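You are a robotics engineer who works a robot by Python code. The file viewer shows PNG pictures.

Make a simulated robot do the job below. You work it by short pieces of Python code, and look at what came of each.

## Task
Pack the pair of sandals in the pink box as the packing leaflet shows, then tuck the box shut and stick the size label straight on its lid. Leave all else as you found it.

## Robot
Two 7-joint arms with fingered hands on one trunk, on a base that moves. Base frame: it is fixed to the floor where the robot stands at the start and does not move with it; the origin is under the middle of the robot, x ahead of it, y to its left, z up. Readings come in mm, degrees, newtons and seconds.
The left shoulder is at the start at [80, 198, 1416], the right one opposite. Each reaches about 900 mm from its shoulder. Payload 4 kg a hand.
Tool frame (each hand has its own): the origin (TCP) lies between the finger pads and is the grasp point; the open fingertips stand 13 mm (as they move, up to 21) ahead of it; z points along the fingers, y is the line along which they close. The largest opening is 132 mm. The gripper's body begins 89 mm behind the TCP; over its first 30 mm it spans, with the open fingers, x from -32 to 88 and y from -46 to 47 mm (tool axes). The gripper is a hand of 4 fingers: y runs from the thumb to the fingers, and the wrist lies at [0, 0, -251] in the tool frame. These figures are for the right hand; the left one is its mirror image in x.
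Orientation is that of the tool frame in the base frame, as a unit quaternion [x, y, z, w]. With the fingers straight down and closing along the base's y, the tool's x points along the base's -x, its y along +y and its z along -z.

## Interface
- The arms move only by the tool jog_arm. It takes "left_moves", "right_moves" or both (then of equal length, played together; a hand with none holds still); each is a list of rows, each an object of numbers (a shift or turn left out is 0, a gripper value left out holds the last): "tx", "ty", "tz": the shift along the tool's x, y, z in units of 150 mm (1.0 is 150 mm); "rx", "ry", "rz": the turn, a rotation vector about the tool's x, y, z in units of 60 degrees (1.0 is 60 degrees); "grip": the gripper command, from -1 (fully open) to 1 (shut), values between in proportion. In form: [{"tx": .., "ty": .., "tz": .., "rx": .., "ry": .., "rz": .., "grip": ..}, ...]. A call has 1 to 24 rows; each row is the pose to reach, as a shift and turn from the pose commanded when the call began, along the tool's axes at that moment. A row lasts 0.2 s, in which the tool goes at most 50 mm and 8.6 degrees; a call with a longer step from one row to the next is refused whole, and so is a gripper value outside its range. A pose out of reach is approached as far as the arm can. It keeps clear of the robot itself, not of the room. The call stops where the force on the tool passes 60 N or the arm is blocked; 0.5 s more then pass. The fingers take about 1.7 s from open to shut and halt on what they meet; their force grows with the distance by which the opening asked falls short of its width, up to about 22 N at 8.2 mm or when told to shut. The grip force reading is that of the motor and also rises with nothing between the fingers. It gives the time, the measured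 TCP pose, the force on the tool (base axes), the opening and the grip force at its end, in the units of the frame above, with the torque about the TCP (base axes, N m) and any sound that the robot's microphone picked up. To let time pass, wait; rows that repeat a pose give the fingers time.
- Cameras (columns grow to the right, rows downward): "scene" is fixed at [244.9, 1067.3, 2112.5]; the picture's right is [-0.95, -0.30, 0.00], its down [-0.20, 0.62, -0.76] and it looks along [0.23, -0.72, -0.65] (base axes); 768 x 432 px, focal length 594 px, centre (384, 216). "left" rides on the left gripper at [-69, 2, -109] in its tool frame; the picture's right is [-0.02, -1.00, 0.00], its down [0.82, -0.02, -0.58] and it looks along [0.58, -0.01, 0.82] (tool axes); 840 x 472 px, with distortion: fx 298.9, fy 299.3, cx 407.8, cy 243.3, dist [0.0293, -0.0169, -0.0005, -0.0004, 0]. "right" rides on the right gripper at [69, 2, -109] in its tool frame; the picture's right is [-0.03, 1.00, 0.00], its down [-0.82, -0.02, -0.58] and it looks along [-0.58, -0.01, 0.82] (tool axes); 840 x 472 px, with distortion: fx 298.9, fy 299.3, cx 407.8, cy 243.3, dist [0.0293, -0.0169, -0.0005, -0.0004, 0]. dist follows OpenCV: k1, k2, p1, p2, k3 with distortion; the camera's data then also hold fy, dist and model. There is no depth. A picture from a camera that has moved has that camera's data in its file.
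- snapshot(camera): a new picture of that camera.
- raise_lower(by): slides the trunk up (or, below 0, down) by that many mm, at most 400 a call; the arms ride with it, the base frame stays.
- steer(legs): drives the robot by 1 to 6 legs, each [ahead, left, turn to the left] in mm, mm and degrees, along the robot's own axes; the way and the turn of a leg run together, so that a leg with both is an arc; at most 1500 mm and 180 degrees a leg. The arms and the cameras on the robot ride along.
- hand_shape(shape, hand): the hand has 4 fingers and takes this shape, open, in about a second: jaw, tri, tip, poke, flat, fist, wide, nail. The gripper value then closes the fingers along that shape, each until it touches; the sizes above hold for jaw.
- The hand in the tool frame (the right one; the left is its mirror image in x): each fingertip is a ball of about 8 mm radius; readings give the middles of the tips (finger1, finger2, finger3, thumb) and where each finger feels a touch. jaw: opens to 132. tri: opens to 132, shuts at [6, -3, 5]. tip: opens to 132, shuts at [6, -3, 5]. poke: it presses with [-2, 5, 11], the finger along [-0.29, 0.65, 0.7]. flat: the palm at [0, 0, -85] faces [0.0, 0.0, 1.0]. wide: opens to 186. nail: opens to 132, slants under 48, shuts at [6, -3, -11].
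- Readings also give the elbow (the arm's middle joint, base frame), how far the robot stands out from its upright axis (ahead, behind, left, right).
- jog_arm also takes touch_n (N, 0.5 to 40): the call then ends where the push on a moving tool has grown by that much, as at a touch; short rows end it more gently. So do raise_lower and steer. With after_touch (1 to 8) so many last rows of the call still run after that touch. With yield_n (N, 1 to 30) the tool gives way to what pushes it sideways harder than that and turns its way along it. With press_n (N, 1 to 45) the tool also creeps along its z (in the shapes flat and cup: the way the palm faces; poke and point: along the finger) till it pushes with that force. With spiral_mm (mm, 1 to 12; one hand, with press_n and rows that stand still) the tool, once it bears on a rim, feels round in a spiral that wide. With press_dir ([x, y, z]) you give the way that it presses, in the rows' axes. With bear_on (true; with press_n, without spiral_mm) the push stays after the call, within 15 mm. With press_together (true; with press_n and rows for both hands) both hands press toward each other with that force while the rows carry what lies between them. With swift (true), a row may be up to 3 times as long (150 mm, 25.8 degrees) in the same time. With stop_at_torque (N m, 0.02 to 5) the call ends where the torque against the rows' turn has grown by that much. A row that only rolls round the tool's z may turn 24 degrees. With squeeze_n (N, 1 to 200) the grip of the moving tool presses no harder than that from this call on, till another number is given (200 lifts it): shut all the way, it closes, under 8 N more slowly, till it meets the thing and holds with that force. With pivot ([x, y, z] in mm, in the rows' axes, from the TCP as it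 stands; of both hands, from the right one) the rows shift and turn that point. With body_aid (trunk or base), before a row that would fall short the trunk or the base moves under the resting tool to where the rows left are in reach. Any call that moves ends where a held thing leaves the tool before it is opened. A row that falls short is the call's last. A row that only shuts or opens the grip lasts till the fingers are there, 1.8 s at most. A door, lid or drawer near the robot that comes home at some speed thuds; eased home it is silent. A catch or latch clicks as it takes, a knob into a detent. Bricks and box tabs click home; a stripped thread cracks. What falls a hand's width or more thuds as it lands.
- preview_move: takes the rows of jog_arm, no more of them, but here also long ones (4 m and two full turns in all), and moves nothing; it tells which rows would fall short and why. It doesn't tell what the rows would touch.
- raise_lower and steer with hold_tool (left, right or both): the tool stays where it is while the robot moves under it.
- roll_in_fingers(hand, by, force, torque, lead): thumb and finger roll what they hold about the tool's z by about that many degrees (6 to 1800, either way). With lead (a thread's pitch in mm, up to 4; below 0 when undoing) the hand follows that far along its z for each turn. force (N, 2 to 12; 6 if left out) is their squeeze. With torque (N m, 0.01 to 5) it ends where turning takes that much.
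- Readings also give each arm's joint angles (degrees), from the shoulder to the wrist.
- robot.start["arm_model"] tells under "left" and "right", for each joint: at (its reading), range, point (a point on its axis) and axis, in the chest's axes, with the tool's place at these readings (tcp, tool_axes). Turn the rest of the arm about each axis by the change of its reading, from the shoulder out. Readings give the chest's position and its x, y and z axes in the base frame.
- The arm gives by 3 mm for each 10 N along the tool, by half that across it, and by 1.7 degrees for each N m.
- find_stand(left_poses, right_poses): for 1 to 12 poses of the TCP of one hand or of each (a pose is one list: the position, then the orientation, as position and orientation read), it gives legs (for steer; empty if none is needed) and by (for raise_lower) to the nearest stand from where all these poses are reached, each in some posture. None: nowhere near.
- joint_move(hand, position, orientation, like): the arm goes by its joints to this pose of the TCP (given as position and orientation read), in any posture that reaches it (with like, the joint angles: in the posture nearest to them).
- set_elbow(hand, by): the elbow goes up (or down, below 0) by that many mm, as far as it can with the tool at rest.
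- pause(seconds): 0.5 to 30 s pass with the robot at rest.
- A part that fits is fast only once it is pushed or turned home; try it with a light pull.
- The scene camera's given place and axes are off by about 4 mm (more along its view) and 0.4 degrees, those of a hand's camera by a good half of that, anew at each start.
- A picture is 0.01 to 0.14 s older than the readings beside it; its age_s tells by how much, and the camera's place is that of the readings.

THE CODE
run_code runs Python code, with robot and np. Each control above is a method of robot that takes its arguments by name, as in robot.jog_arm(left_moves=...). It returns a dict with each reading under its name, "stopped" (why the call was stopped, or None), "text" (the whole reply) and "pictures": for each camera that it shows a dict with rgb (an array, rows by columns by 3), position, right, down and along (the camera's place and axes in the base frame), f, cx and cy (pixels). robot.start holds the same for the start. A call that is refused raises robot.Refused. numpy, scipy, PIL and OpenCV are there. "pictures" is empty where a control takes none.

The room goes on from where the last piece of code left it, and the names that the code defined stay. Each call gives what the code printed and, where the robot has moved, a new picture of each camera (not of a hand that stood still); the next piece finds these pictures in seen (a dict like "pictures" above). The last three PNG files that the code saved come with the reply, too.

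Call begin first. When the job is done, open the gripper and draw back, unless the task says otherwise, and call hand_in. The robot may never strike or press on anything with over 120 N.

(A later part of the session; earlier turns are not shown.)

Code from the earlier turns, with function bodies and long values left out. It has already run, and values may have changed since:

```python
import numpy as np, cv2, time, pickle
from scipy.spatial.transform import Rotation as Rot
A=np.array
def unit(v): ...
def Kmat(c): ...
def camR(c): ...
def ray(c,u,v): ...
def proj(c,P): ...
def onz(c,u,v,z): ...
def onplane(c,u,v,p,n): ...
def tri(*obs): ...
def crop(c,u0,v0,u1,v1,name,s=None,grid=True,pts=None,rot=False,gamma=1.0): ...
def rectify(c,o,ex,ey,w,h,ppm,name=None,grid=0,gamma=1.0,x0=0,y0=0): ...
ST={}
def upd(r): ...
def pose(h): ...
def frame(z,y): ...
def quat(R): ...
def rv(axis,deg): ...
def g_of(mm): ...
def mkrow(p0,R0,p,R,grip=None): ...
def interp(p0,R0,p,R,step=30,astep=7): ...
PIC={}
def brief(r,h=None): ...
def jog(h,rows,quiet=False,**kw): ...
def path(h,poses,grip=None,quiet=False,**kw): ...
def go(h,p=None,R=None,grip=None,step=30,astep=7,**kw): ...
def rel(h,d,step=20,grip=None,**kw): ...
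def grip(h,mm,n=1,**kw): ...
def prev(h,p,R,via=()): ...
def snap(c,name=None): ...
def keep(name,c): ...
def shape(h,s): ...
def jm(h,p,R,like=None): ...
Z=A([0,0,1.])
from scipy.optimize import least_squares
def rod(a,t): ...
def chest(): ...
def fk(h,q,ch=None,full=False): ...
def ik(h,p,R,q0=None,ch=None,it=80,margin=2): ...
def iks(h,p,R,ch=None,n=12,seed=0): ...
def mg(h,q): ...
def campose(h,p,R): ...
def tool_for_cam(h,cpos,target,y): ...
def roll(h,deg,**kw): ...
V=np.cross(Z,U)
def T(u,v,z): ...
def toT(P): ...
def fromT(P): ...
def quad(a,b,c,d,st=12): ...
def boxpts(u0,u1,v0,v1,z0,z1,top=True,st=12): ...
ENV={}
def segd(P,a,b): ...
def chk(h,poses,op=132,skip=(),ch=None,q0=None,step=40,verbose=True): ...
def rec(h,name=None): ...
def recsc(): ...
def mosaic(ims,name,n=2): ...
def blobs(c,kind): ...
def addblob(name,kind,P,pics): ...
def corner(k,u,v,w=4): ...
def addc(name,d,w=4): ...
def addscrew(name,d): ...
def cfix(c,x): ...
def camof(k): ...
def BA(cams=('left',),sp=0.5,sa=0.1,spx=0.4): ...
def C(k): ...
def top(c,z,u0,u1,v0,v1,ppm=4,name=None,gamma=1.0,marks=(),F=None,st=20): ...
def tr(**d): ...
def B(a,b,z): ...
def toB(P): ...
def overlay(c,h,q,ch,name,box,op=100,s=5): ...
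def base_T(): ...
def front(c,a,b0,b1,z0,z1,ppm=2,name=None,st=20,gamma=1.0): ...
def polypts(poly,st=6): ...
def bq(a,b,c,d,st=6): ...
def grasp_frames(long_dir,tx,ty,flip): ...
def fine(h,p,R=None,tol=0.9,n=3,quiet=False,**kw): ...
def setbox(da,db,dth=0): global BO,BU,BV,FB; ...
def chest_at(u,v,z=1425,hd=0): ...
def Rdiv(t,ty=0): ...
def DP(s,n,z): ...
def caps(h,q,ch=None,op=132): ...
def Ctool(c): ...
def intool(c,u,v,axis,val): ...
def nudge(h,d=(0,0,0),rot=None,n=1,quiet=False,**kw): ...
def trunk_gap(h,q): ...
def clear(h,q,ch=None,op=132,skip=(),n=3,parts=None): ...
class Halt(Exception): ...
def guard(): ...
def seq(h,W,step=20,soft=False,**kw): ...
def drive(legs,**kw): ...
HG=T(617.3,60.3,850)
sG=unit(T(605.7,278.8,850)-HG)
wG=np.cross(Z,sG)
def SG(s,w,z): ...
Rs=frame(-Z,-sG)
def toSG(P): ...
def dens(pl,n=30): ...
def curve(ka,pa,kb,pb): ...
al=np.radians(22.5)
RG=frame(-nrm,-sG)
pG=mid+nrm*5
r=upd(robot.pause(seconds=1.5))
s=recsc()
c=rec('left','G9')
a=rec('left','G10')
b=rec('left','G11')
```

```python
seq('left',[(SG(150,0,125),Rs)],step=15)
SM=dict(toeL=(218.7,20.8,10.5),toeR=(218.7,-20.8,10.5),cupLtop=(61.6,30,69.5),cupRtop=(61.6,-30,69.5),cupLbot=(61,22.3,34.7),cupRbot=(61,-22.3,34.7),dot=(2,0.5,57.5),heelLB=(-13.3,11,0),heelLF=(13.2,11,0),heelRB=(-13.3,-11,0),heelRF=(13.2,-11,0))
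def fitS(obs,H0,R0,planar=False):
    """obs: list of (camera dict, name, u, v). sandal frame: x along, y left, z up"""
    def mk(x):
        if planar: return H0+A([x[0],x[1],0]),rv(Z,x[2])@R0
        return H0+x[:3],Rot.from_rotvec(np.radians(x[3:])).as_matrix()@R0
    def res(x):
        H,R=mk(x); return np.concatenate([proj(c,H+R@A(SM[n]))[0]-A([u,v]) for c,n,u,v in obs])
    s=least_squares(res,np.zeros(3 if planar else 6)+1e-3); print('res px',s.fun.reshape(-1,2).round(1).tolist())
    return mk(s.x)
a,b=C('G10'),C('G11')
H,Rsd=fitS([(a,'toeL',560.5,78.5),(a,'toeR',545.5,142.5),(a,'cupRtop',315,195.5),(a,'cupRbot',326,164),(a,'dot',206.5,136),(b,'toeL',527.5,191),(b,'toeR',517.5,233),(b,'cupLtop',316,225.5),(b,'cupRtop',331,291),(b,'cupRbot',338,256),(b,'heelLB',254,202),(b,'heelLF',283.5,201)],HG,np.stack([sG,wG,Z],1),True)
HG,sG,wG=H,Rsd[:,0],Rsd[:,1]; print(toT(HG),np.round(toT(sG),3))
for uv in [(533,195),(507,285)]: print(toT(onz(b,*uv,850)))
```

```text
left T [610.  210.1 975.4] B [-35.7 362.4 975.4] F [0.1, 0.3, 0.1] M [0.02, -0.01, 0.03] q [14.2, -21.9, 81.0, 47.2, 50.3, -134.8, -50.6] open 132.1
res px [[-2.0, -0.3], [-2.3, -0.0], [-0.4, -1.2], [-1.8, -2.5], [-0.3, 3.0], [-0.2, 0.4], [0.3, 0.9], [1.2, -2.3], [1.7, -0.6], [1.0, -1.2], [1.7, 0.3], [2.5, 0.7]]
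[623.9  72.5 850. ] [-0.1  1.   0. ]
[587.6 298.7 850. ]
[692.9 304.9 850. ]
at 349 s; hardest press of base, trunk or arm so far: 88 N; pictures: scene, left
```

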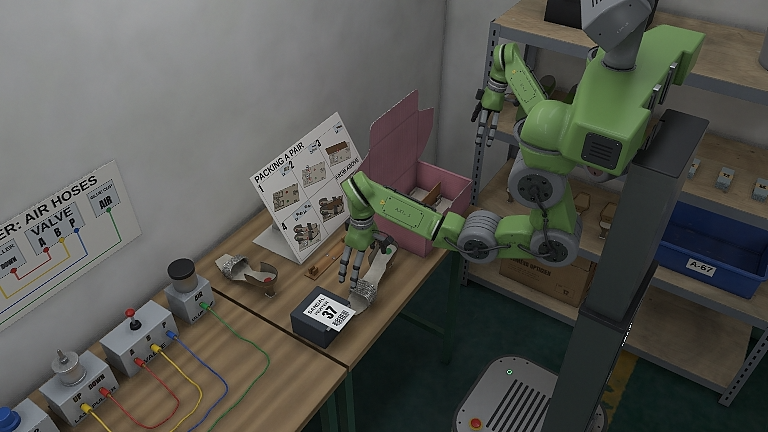

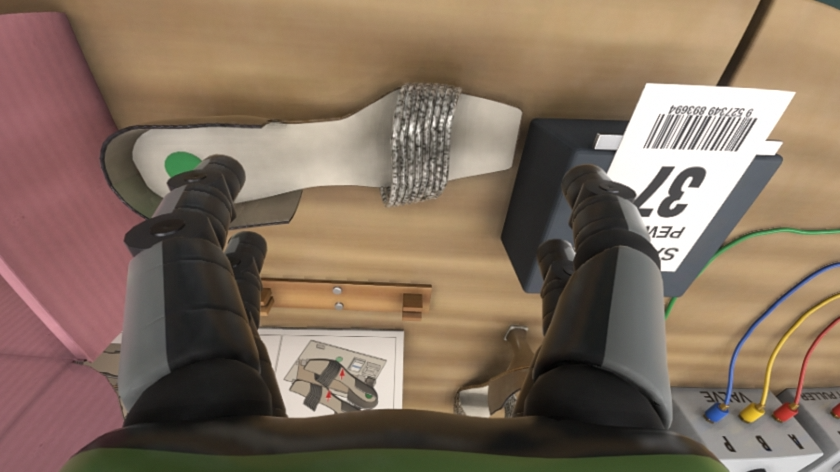

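```python
def sandpts(H,s_,w_):
    f=lambda s,w,z:H+s_*s+w_*w+Z*z
    return np.vstack([A([f(s,w,z) for s in np.arange(-30,62,5) for w in(-31,-15,0,15,31) for z in(60,70,81)]),A([f(s,w,z) for s,z in[(70,32),(90,24),(110,15),(130,10),(175,8),(195,9),(219,11)] for w in(-30,-15,0,15,30)]),A([f(s,w,z) for s,z in[(131,48),(148,41),(166,33)] for w in(-35,-18,0,18,35)])])
ENV['sandG']=sandpts(HG,sG,wG); ENV['disp']=np.vstack([quad((585,298,850),(693,304,850),(693,304,924),(585,298,924),6),quad((585,298,924),(693,304,924),(687,420,924),(579,414,924),6),quad((579,414,850),(687,420,850),(687,420,924),(579,414,924),6),quad((693,304,850),(687,420,850),(687,420,924),(693,304,924),6),quad((585,298,850),(579,414,850),(579,414,924),(585,298,924),6)])
Rc=frame(-Z,wG); grip('left',84)
W=[(SG(33,0,130),Rc),(SG(33,0,66),Rc)]
chk('left',W,op=84,step=15)
seq('left',W[:1],step=15); seq('left',W[1:],step=6,touch_n=2.5)
r=jog('left',[dict(grip=1)],squeeze_n=7); print(ST['left_fingertips'])
c=rec('left','G12')
```

```text
left p=[644.9  20.2 975.8] z=[0.004, -0.0, -1.0] y=[-0.246, -0.969, -0.0] F=[-0.4, -0.2, -1.1] M=[-0.02, 0.03, 0.02] open=82.5 gf=0.1 | left_mean force: [0.12, 0.13, -0.18] | right_mean force: [0.14, 0.02, 0.05] | left joints allow a turn about the tool's z of: [140.0, -230.0]
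[620.5 105.4 980. ] q [  -1.  -17.   70.   58.   58. -145. -115.] err 0.2 worst [(32, 'sandG', 'tip'), (49, 'TRUNK', 'j3'), (68, 'disp', 'tip')] end [(39, 'sandG', 'tip'), (63, 'lid', 'fin'), (66, 'TRUNK', 'j3')]
[620.5 105.4 916. ] q [  -1.  -14.   56.   62.   48. -132. -124.] err 0.2 worst [(10, 'sandG', 'tip'), (53, 'table', 'tip'), (72, 'TRUNK', 'j3')] end [(10, 'sandG', 'tip'), (53, 'table', 'tip'), (72, 'TRUNK', 'j3')]
left T [619.8 105.9 981.1] B [-28.5 257.9 981.1] F [0.1, -0.5, -0.1] M [-0.03, -0.01, -0.01] q [-0.9, -17.9, 71.2, 57.7, 56.7, -143.8, -116.2] open 83.8
left T [621.2 104.5 915.2] B [-27.1 256.5 915.2] F [-0.5, -0.8, -0.5] M [0.01, -0.02, -0.02] q [-0.9, -15.1, 58.5, 60.5, 47.3, -130.6, -125.3] open 83.8
left p=[624.3 -84.1 914.9] z=[0.003, -0.0, -1.0] y=[-0.981, 0.196, -0.003] F=[0.3, -0.3, 0.1] M=[-0.02, 0.03, -0.01] open=54.9 gf=6.9 | left_mean force: [0.1, -0.04, 0.01] | left_touch: [[-18.0, 27.7, 4.8], [18.9, 30.1, 3.8], [18.3, -28.7, 5.2], [-18.4, -30.6, 3.7]] | right_mean force: [-0.01, -0.3, -0.09] | left joints allow a turn about the tool's z of: [50.0, -310.0]
[[-17.9, 32.8, 5.2], [18.2, 35.0, 5.3], [18.3, -34.9, 5.4], [-18.8, -35.7, 5.1]]
at 359 s; hardest press of base, trunk or arm so far: 88 N; pictures: scene, left
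```

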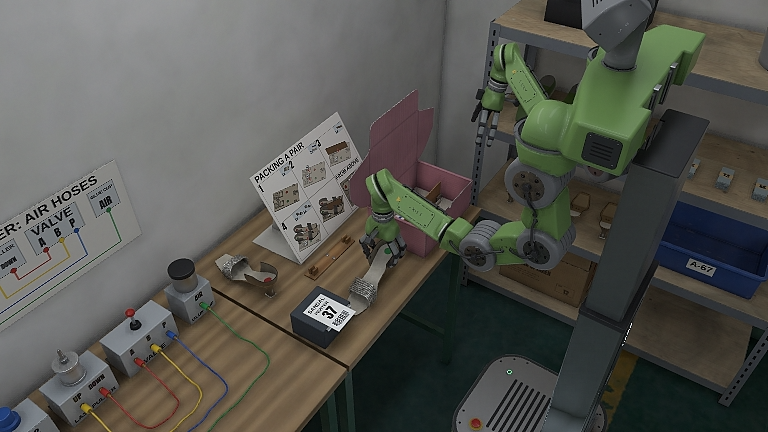

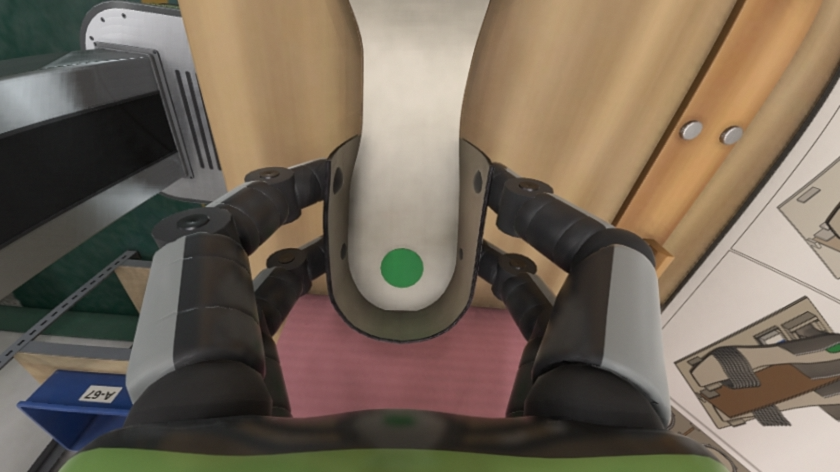

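```python
r0_=upd(robot.pause(seconds=1.5)); f0=A(r0_['left_mean force'])
jog('left',[dict(grip=1)],squeeze_n=200)
nudge('left',Z*10,n=4)
r=upd(robot.pause(seconds=2)); print('weight',A(r['left_mean force'])-f0,r['left_moment'])
c2=rec('left','G13')
nudge('left',-sG*24,n=6)
r=nudge('left',-Z*14,n=10,touch_n=2.5); print(toT(pose('left')[0]))
grip('left',80); nudge('left',Z*60,n=6)
mosaic([c,c2],'a.png')
```

```text
left p=[623.6 -82.4 913.9] z=[0.001, -0.002, -1.0] y=[-0.981, 0.196, -0.002] F=[-0.4, 0.5, -0.5] M=[-0.08, 0.02, 0.02] open=53.2 gf=21.3 | left_mean force: [-0.01, 0.33, 0.23] | left_touch: [[-17.6, 27.7, 4.3], [19.3, 29.5, 3.7], [18.2, -28.5, 3.6], [-19.3, -29.9, 4.3]] | right_mean force: [0.03, 0.24, 0.12] | left joints allow a turn about the tool's z of: [50.0, -310.0]
left p=[623.4 -83.5 925.3] z=[0.001, -0.002, -1.0] y=[-0.981, 0.196, -0.002] F=[-1.0, -0.4, -1.2] M=[-0.09, 0.03, -0.01] open=53.5 gf=21.1 | left_touch: [[-17.7, 27.5, 3.9], [19.2, 29.9, 4.1], [17.8, -29.5, 3.7], [-18.5, -30.4, 3.5]] | left joints allow a turn about the tool's z of: [60.0, -310.0]
weight [-0.1 -0.1 -1.8] [-0.06, 0.06, 0.0]
left p=[ 619.3 -107.9  925.6] z=[0.001, -0.002, -1.0] y=[-0.98, 0.198, -0.002] F=[0.4, -0.3, -2.7] M=[-0.07, 0.05, 0.02] open=53.5 gf=22.2 | left_touch: [[-17.4, 28.2, 3.9], [19.5, 29.7, 4.2], [17.9, -28.6, 3.6], [-19.4, -29.7, 3.1]] | left joints allow a turn about the tool's z of: [60.0, -300.0]
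STOPPED: stopped in row 10 (left hand): the force on the tool changed by as much as was asked; the commanded pose now lies on the row's line, as far along as the tool got | left p=[ 618.8 -107.8  912.9] z=[0.003, -0.0, -1.0] y=[-0.98, 0.198, -0.003] F=[0.0, 0.0, -1.0] M=[-0.01, 0.01, -0.05] open=53.5 gf=22.2 | left_touch: [[-18.3, 27.9, 3.6], [19.2, 29.6, 3.7], [17.6, -29.9, 4.1], [-18.8, -29.7, 3.6]] | left joints allow a turn about the tool's z of: [60.0, -300.0] | stopped in row 10 (left hand): the force on the tool changed by as much as was asked; the commanded pose now lies on the row's line, as far along as the tool got
[623.   80.2 912.9]
left p=[ 618.6 -107.8  913.1] z=[0.003, -0.0, -1.0] y=[-0.981, 0.196, -0.003] F=[0.3, -0.7, 0.2] M=[0.06, 0.0, -0.01] open=79.4 gf=0.0 | left_mean force: [-0.03, -0.06, 0.15] | right_mean force: [0.02, -0.16, -0.11] | left joints allow a turn about the tool's z of: [60.0, -300.0]
left p=[ 618.6 -107.7  973.9] z=[0.003, -0.0, -1.0] y=[-0.981, 0.196, -0.003] F=[0.0, 0.3, -0.8] M=[0.03, -0.02, 0.0] open=79.9 gf=0.1 | left joints allow a turn about the tool's z of: [70.0, -300.0]
at 371 s; hardest press of base, trunk or arm so far: 88 N; pictures: scene, left, a.png
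```

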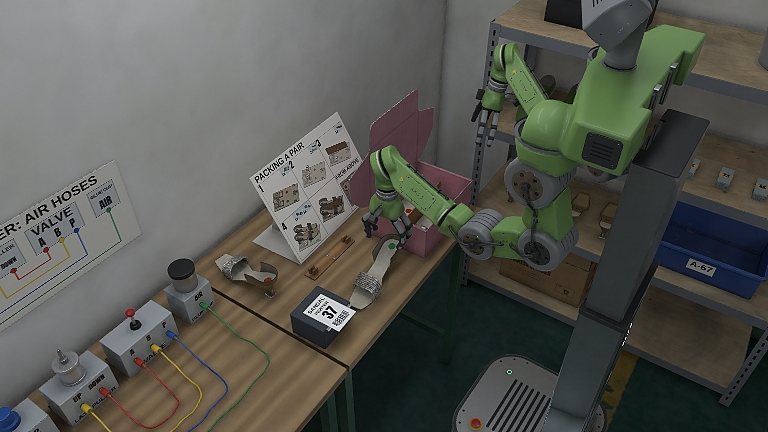

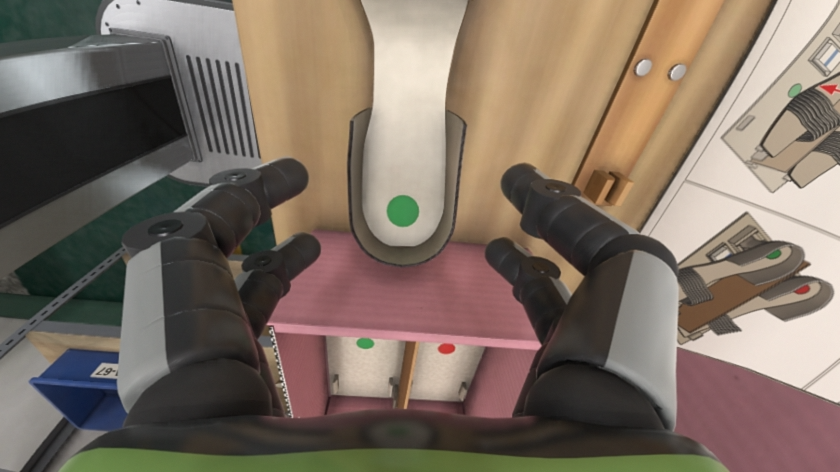

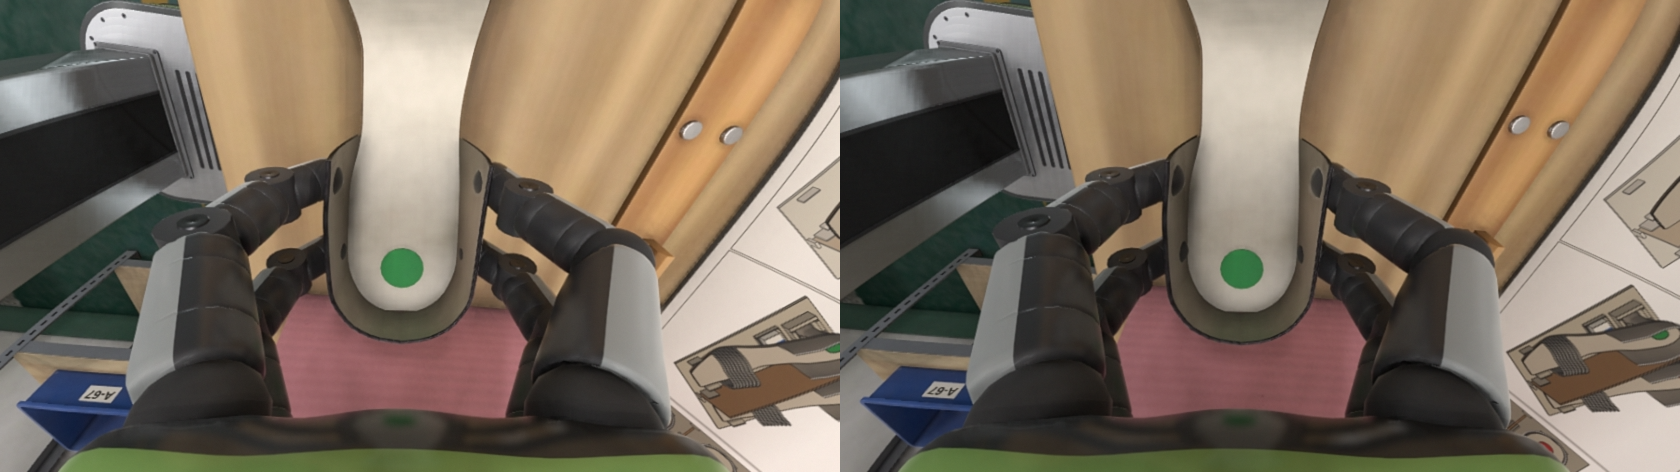

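```python
HG=HG-sG*24.6; ENV['sandG']=sandpts(HG,sG,wG)
seq('left',[(SG(33,0,135),Rc),(SG(130,-20,130),frame(-Z,-sG))],step=15); grip('left',132)
c=rec('left','G14'); crop(c,130,20,570,220,'a.png',s=3,pts=[proj(C(c),HG+np.stack([sG,wG,Z],1)@A(v))[0] for v in SM.values()])
```

```text
left T [632.1 180.1 982.5] B [-14.4 331.8 982.5] F [0.4, -0.3, -0.2] M [0.0, 0.0, -0.01] q [9.5, -18.2, 84.0, 38.7, 48.4, -132.1, -44.3] open 79.9
left p=[657.  -15.4 982.5] z=[-0.004, 0.0, -1.0] y=[-0.191, -0.982, 0.0] F=[-0.5, 0.6, -0.5] M=[0.01, 0.02, 0.01] open=131.9 gf=0.1 | left_mean force: [0.33, 0.03, -0.08] | right_mean force: [-0.08, 0.13, -0.07] | left joints allow a turn about the tool's z of: [150.0, -220.0]
at 376 s; hardest press of base, trunk or arm so far: 88 N; pictures: scene, left, a.png
```

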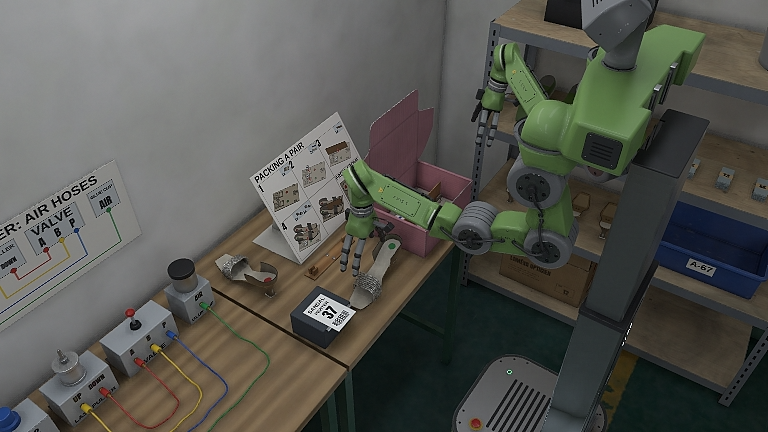

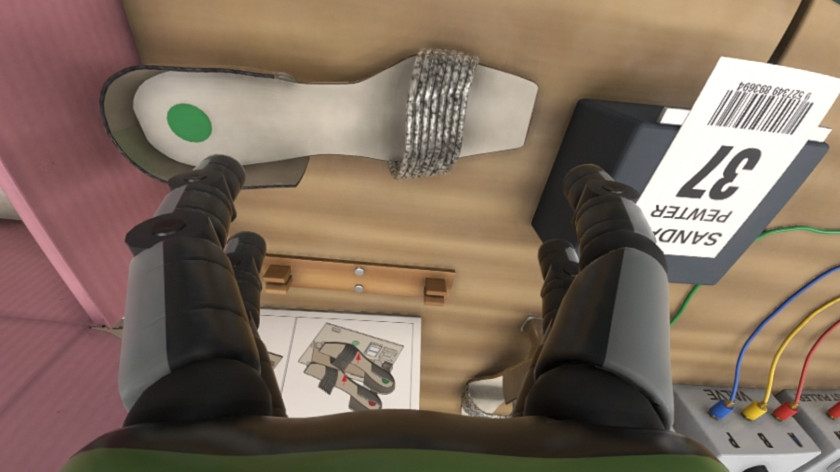

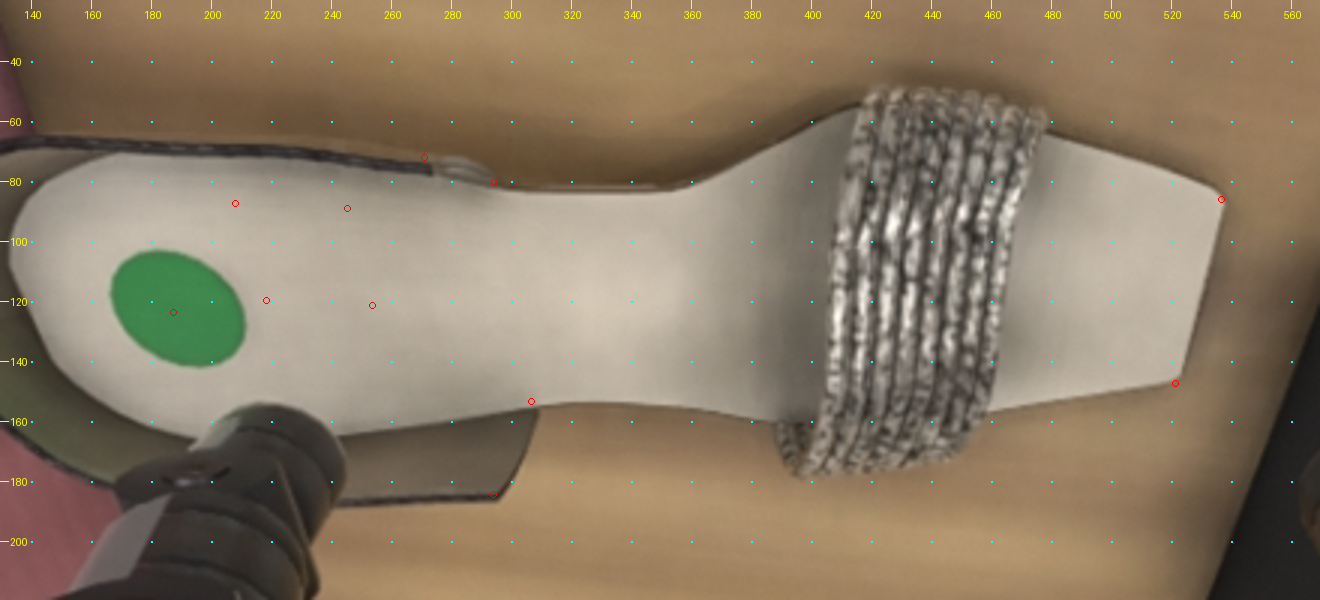

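```python
HG=HG+sG*1.0
nrm=sG*np.sin(al)+Z*np.cos(al); RG=frame(-nrm,-sG); mid=SG(148.3,-2,38.5)+nrm*2.2; pG=mid+nrm*5
grip('left',56)
seq('left',[(pG+Z*70,RG),(pG+Z*25,RG)],step=12); seq('left',[(pG+Z*8,RG)],step=3,touch_n=2.5); fine('left',pG,RG,touch_n=2.5,tol=0.7)
ims=[rec('left')]
for o in (48,44,40,36):
    r=jog('left',[dict(grip=g_of(o))]*2,squeeze_n=6,quiet=True); print(o,r['left_opening'],r['left_grip_force'],r.get('left_touch'),r['left_fingertips']); ims.append(rec('left'))
    if r['left_grip_force']>3: break
mosaic([cv2.resize(x['rgb'][100:320,280:540],None,fx=2,fy=2,interpolation=cv2.INTER_CUBIC) for x in ims],'a.png',n=3)
```

```text
left p=[657.  -15.4 982.5] z=[-0.002, 0.0, -1.0] y=[-0.191, -0.982, 0.0] F=[0.1, -0.1, 0.4] M=[0.0, 0.0, -0.02] open=54.6 gf=0.0 | left_mean force: [0.07, -0.07, 0.09] | right_mean force: [0.05, 0.07, -0.19] | left joints allow a turn about the tool's z of: [150.0, -220.0]
left T [614.4 201.  920.9] B [-31.5 353.2 920.9] F [-0.4, 0.6, -1.0] M [-0.01, -0.04, -0.02] q [25.7, -15.0, 74.2, 34.4, 65.5, -125.2, -62.7] open 55.5
left T [609.7 199.8 904.8] B [-36.3 352.  904.8] F [0.2, -0.6, 0.3] M [-0.02, 0.0, -0.02] q [25.7, -14.7, 71.5, 35.0, 63.9, -122.6, -64.9] open 55.5
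left at T [609.7 200.6 894.4] B [-36.2 352.9 894.4] F [0.5, 0.8, -0.5]
48 48.6 0.0 None [[-18.4, 32.7, 4.9], [17.5, 32.1, 4.6], [18.2, -32.9, 4.7], [-19.2, -32.2, 5.0]]
44 44.1 0.1 [None, [20.0, 22.8, 5.4], None, None] [[-18.5, 31.1, 4.5], [18.3, 31.2, 5.1], [18.8, -29.6, 6.2], [-19.0, -30.5, 5.1]]
40 38.5 0.0 [None, [19.9, 22.2, 4.6], None, None] [[-18.5, 28.8, 4.4], [17.5, 29.0, 5.4], [17.8, -27.0, 6.8], [-18.7, -29.0, 6.1]]
36 36.5 0.1 [[-17.5, 19.6, 3.8], [20.1, 21.3, 5.0], [17.5, -19.5, 2.2], [-19.7, -20.4, 3.5]] [[-18.7, 27.3, 6.0], [17.8, 28.3, 5.8], [17.3, -26.2, 5.4], [-19.5, -26.9, 4.9]]
at 389 s; hardest press of base, trunk or arm so far: 88 N; pictures: scene, left, a.png
```

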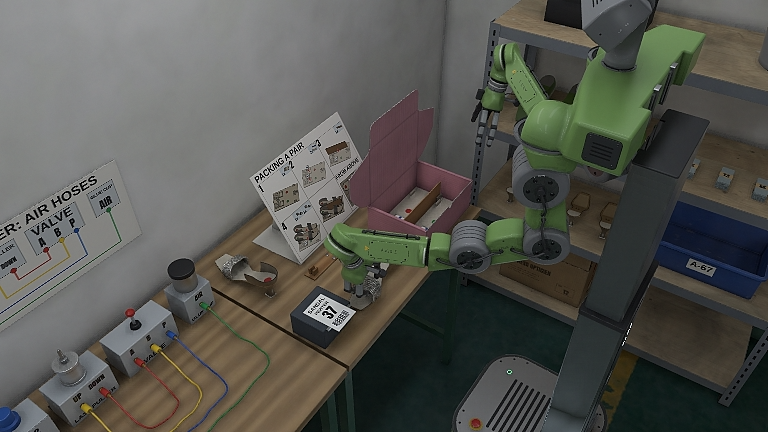

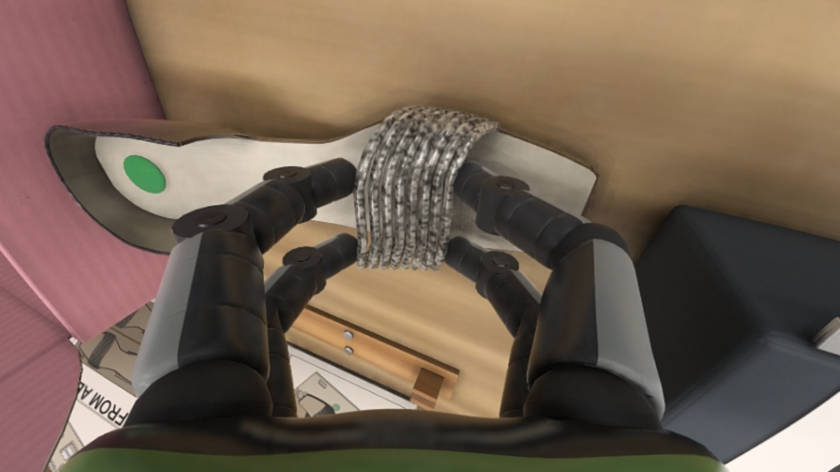

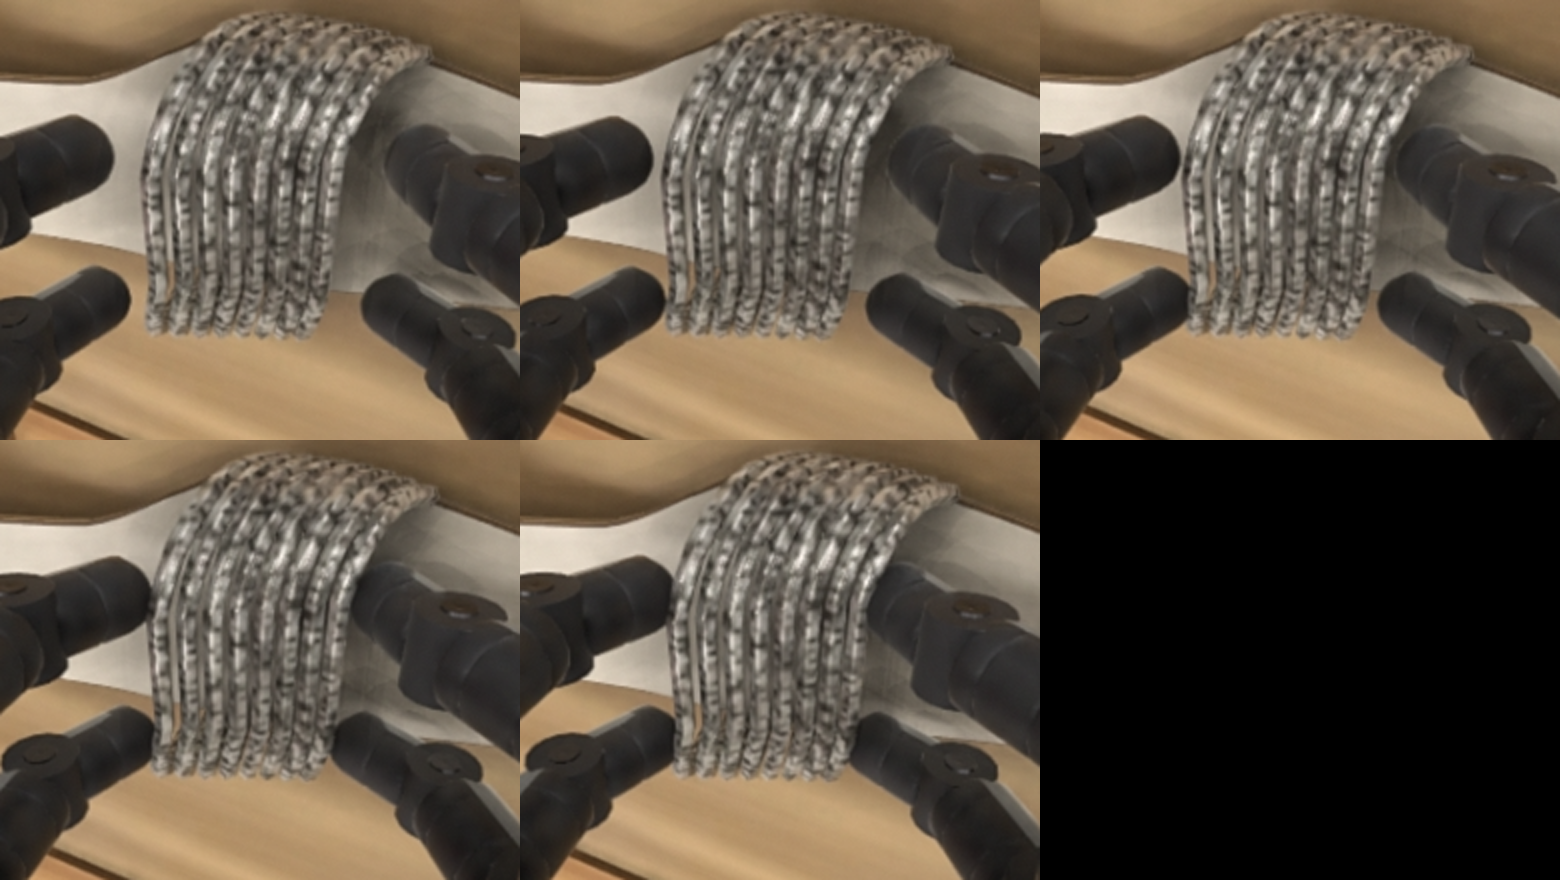

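```python
def touches(r,h='left'):
    t=r.get(h+'_touch'); f=A(r[h+'_fingertips'])
    return None if t is None else [None if x is None else (A(x)-f[i]).round(1).tolist() for i,x in enumerate(t)]
grip('left',46,quiet=True); nudge('left',nrm*2.0,quiet=True)
for o,sq in ((36,6),(33,6)):
    r=jog('left',[dict(grip=g_of(o))]*2,squeeze_n=sq,quiet=True); print(o,r['left_opening'],r['left_grip_force'],touches(r))
for i in range(3):
    r=upd(robot.pause(seconds=0.5)); print(touches(r))
print(toSG(pose('left')[0]))
c=rec('left','G15'); crop(c,280,100,540,330,'a.png',s=4)
```

```text
36 38.6 6.2 [[1.4, -6.1, 1.6], [0.6, -5.6, 1.4], [-1.4, 5.8, 0.6], [0.6, 5.9, 1.6]]
33 38.5 6.3 [[2.3, -6.3, 1.3], [0.6, -5.7, 1.6], [-0.4, 6.0, 0.5], [0.6, 5.6, 0.6]]
[[1.0, -6.8, 1.0], [1.4, -5.4, 2.4], [-1.3, 6.5, 0.4], [0.5, 6.0, 0.5]]
[[1.8, -6.7, 0.7], [0.7, -5.6, 1.7], [-1.4, 5.7, 1.0], [0.7, 6.6, 1.8]]
[[2.2, -6.9, 0.1], [1.3, -6.1, 1.9], [-1.9, 5.3, 0.2], [0.7, 5.6, 1.2]]
[152.   -0.7  48.8]
at 393 s; hardest press of base, trunk or arm so far: 88 N; pictures: scene, a.png
```

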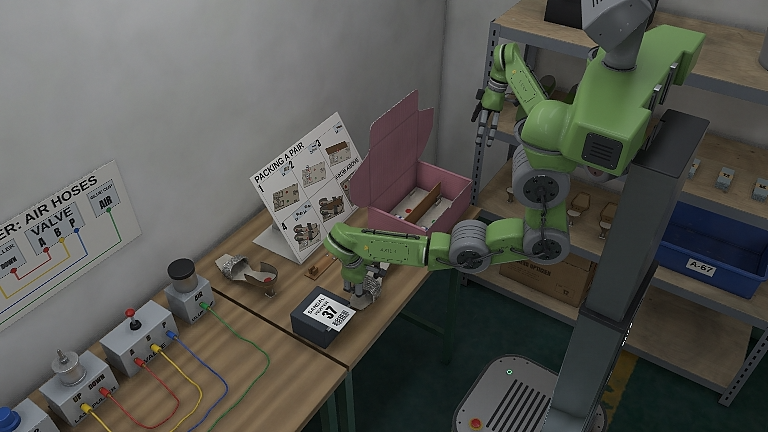

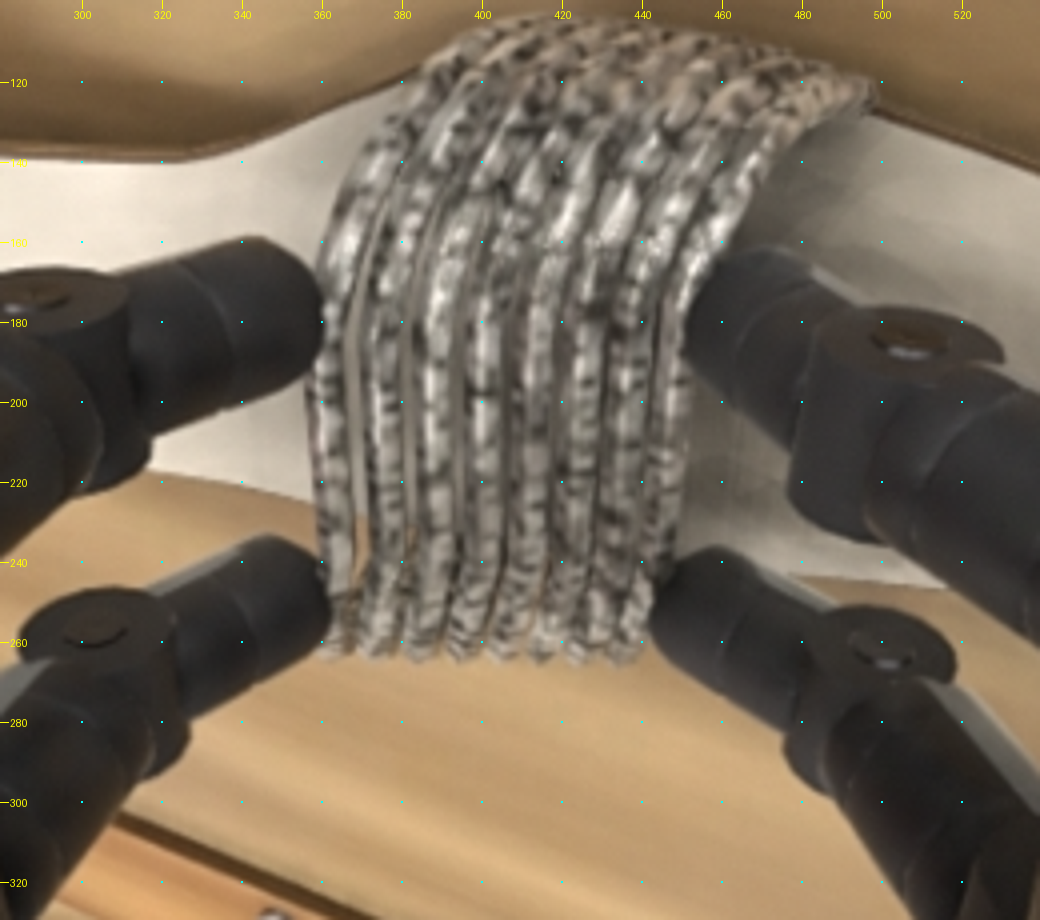

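```python
def mtouch(h='left',n=4):
    ts=[]
    for i in range(n):
        r=upd(robot.pause(seconds=0.5)); t=touches(r,h)
        if t is None: return None
        ts.append([[np.nan]*3 if x is None else x for x in t])
    return np.nanmean(A(ts),0).round(1).tolist()
grip('left',46,quiet=True)
p0,R0=pose('left')
nudge('left',-nrm*1.4,rot=wG*-3.0,quiet=True); print(toSG(pose('left')[0]),np.degrees(np.arccos(-pose('left')[1][2,2])))
jog('left',[dict(grip=g_of(34))]*2,squeeze_n=6,quiet=True); print(ST['left_opening'],mtouch())
jog('left',[dict(grip=g_of(26))]*2,squeeze_n=200,quiet=True); print(ST['left_opening'],ST['left_grip_force'],mtouch())
a=rec('left','G16')
r=nudge('left',Z*20,n=8); print(mtouch())
b=rec('left','G17'); mosaic([x['rgb'][90:330] for x in(a,b)],'a.png',n=1)
```

```text
[152.   -0.4  45.4] 20.02321476502532
39.2 [[1.0, -6.2, -0.8], [0.4, -4.8, -0.2], [-0.5, 5.4, 0.2], [-0.6, 5.6, -0.8]]
code111:8: RuntimeWarning: Mean of empty slice
  return np.nanmean(A(ts),0).round(1).tolist()
18.2 6.1 [[nan, nan, nan], [nan, nan, nan], [1.3, -12.0, -21.6], [-0.4, -4.8, -23.9]]
STOPPED: stopped in row 2 (left hand): the held thing left the tool; the commanded pose is now the measured one | left p=[643.   10.4 895.3] z=[-0.067, -0.328, -0.942] y=[-0.18, -0.925, 0.335] F=[-0.4, 0.5, 0.2] M=[-0.04, -0.02, -0.05] open=24.9 gf=0.1 | left_touch: [None, None, None, [-16.9, -21.2, -17.1]] | left joints allow a turn about the tool's z of: [120.0, -250.0] | stopped in row 2 (left hand): the held thing left the tool; the commanded pose is now the measured one
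[[nan, nan, nan], [nan, nan, nan], [nan, nan, nan], [1.6, -2.2, -22.0]]
at 404 s; hardest press of base, trunk or arm so far: 88 N; pictures: scene, left, a.png
```

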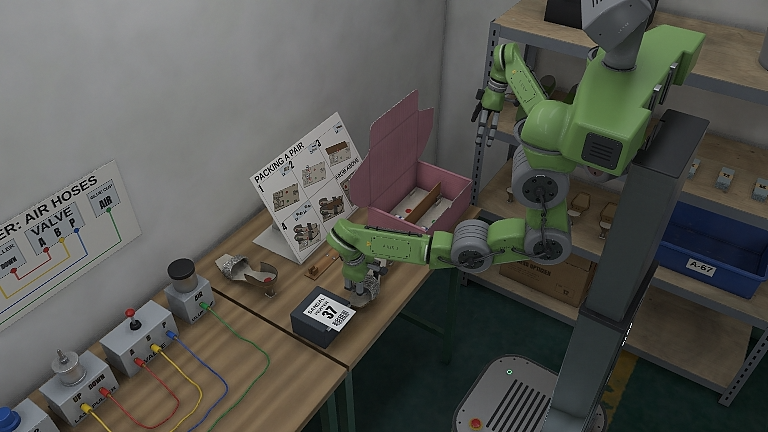

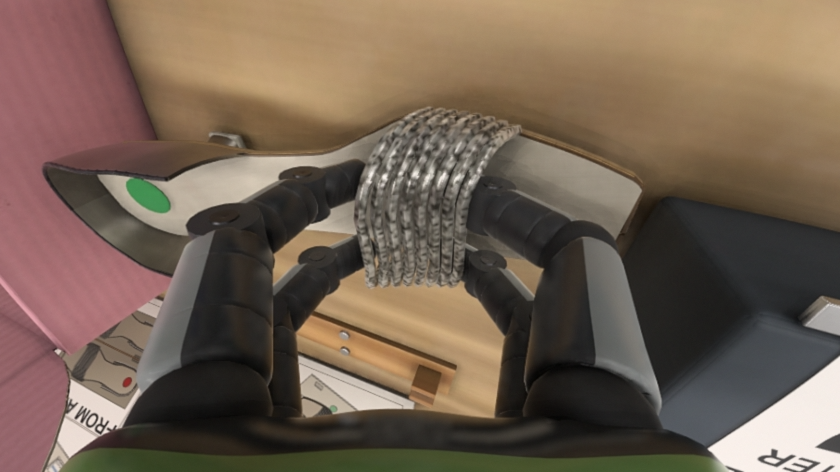

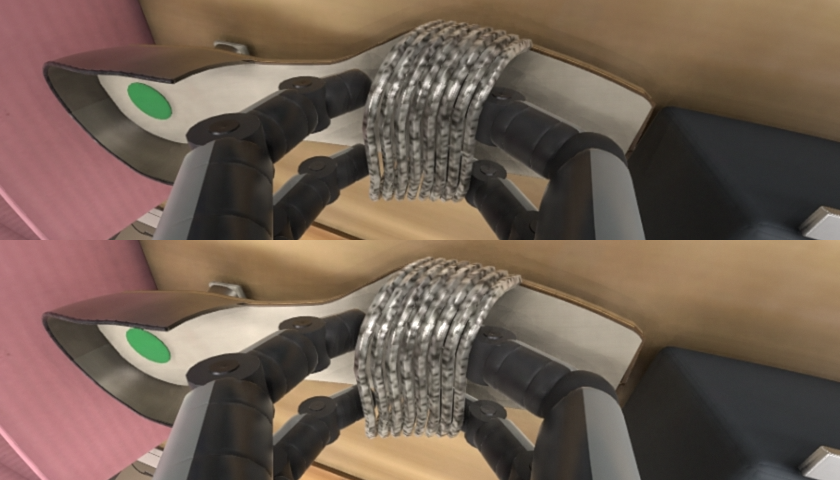

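```python
r=jog('left',[dict(grip=1)]*2); print(ST['left_fingertips'])
a=rec('left','G18')
r=upd(robot.pause(seconds=1.5)); brief(r,'left')
r=nudge('left',Z*25,n=8)
r=upd(robot.pause(seconds=1.5)); brief(r,'left')
b=rec('left','G19'); mosaic([x['rgb'][90:330] for x in(a,b)],'a.png',n=1)
```

```text
left p=[642.7  10.9 895.4] z=[-0.067, -0.328, -0.942] y=[-0.18, -0.925, 0.335] F=[1.1, 0.2, -0.3] M=[-0.07, 0.03, -0.01] open=18.0 gf=0.0 | left_mean force: [-0.13, 0.58, -0.26] | left_touch: [None, [20.0, 19.8, -10.2], [17.4, -22.1, -12.8], None] | right_mean force: [-0.13, -0.22, 0.01] | left joints allow a turn about the tool's z of: [120.0, -250.0]
[[-17.5, 9.8, 5.0], [18.1, 12.5, 5.9], [17.5, -13.0, 6.2], [-18.6, -22.4, 4.8]]
left p=[642.7  10.9 895.4] z=[-0.065, -0.328, -0.942] y=[-0.181, -0.925, 0.335] F=[0.5, 0.0, 0.4] M=[-0.01, -0.04, 0.01] open=9.9 gf=22.2 | left_mean force: [-0.07, -0.13, 0.08] | left_touch: [[-17.3, 16.1, -21.7], None, [18.9, -23.1, -26.0], [-20.0, -23.7, -26.3]] | right_mean force: [-0.01, 0.19, -0.04]
left p=[642.8   9.  922.5] z=[-0.068, -0.328, -0.942] y=[-0.182, -0.924, 0.335] F=[0.3, -0.3, -0.4] M=[0.01, -0.01, 0.06] open=9.0 gf=21.6 | left_touch: [[-16.0, 13.6, -19.8], None, [19.2, -22.7, -28.9], [-20.8, -25.4, -30.1]] | left joints allow a turn about the tool's z of: [140.0, -240.0]
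left p=[642.9   9.  922.3] z=[-0.07, -0.328, -0.942] y=[-0.182, -0.924, 0.335] F=[-0.8, -0.7, -2.5] M=[0.03, -0.02, -0.01] open=9.0 gf=22.2 | left_mean force: [0.11, -0.28, -1.33] | left_touch: [[-16.6, 13.5, -20.5], None, [19.2, -23.6, -28.6], [-21.7, -25.5, -30.0]] | right_mean force: [0.08, -0.12, -0.03]
at 410 s; hardest press of base, trunk or arm so far: 88 N; pictures: scene, left, a.png
```

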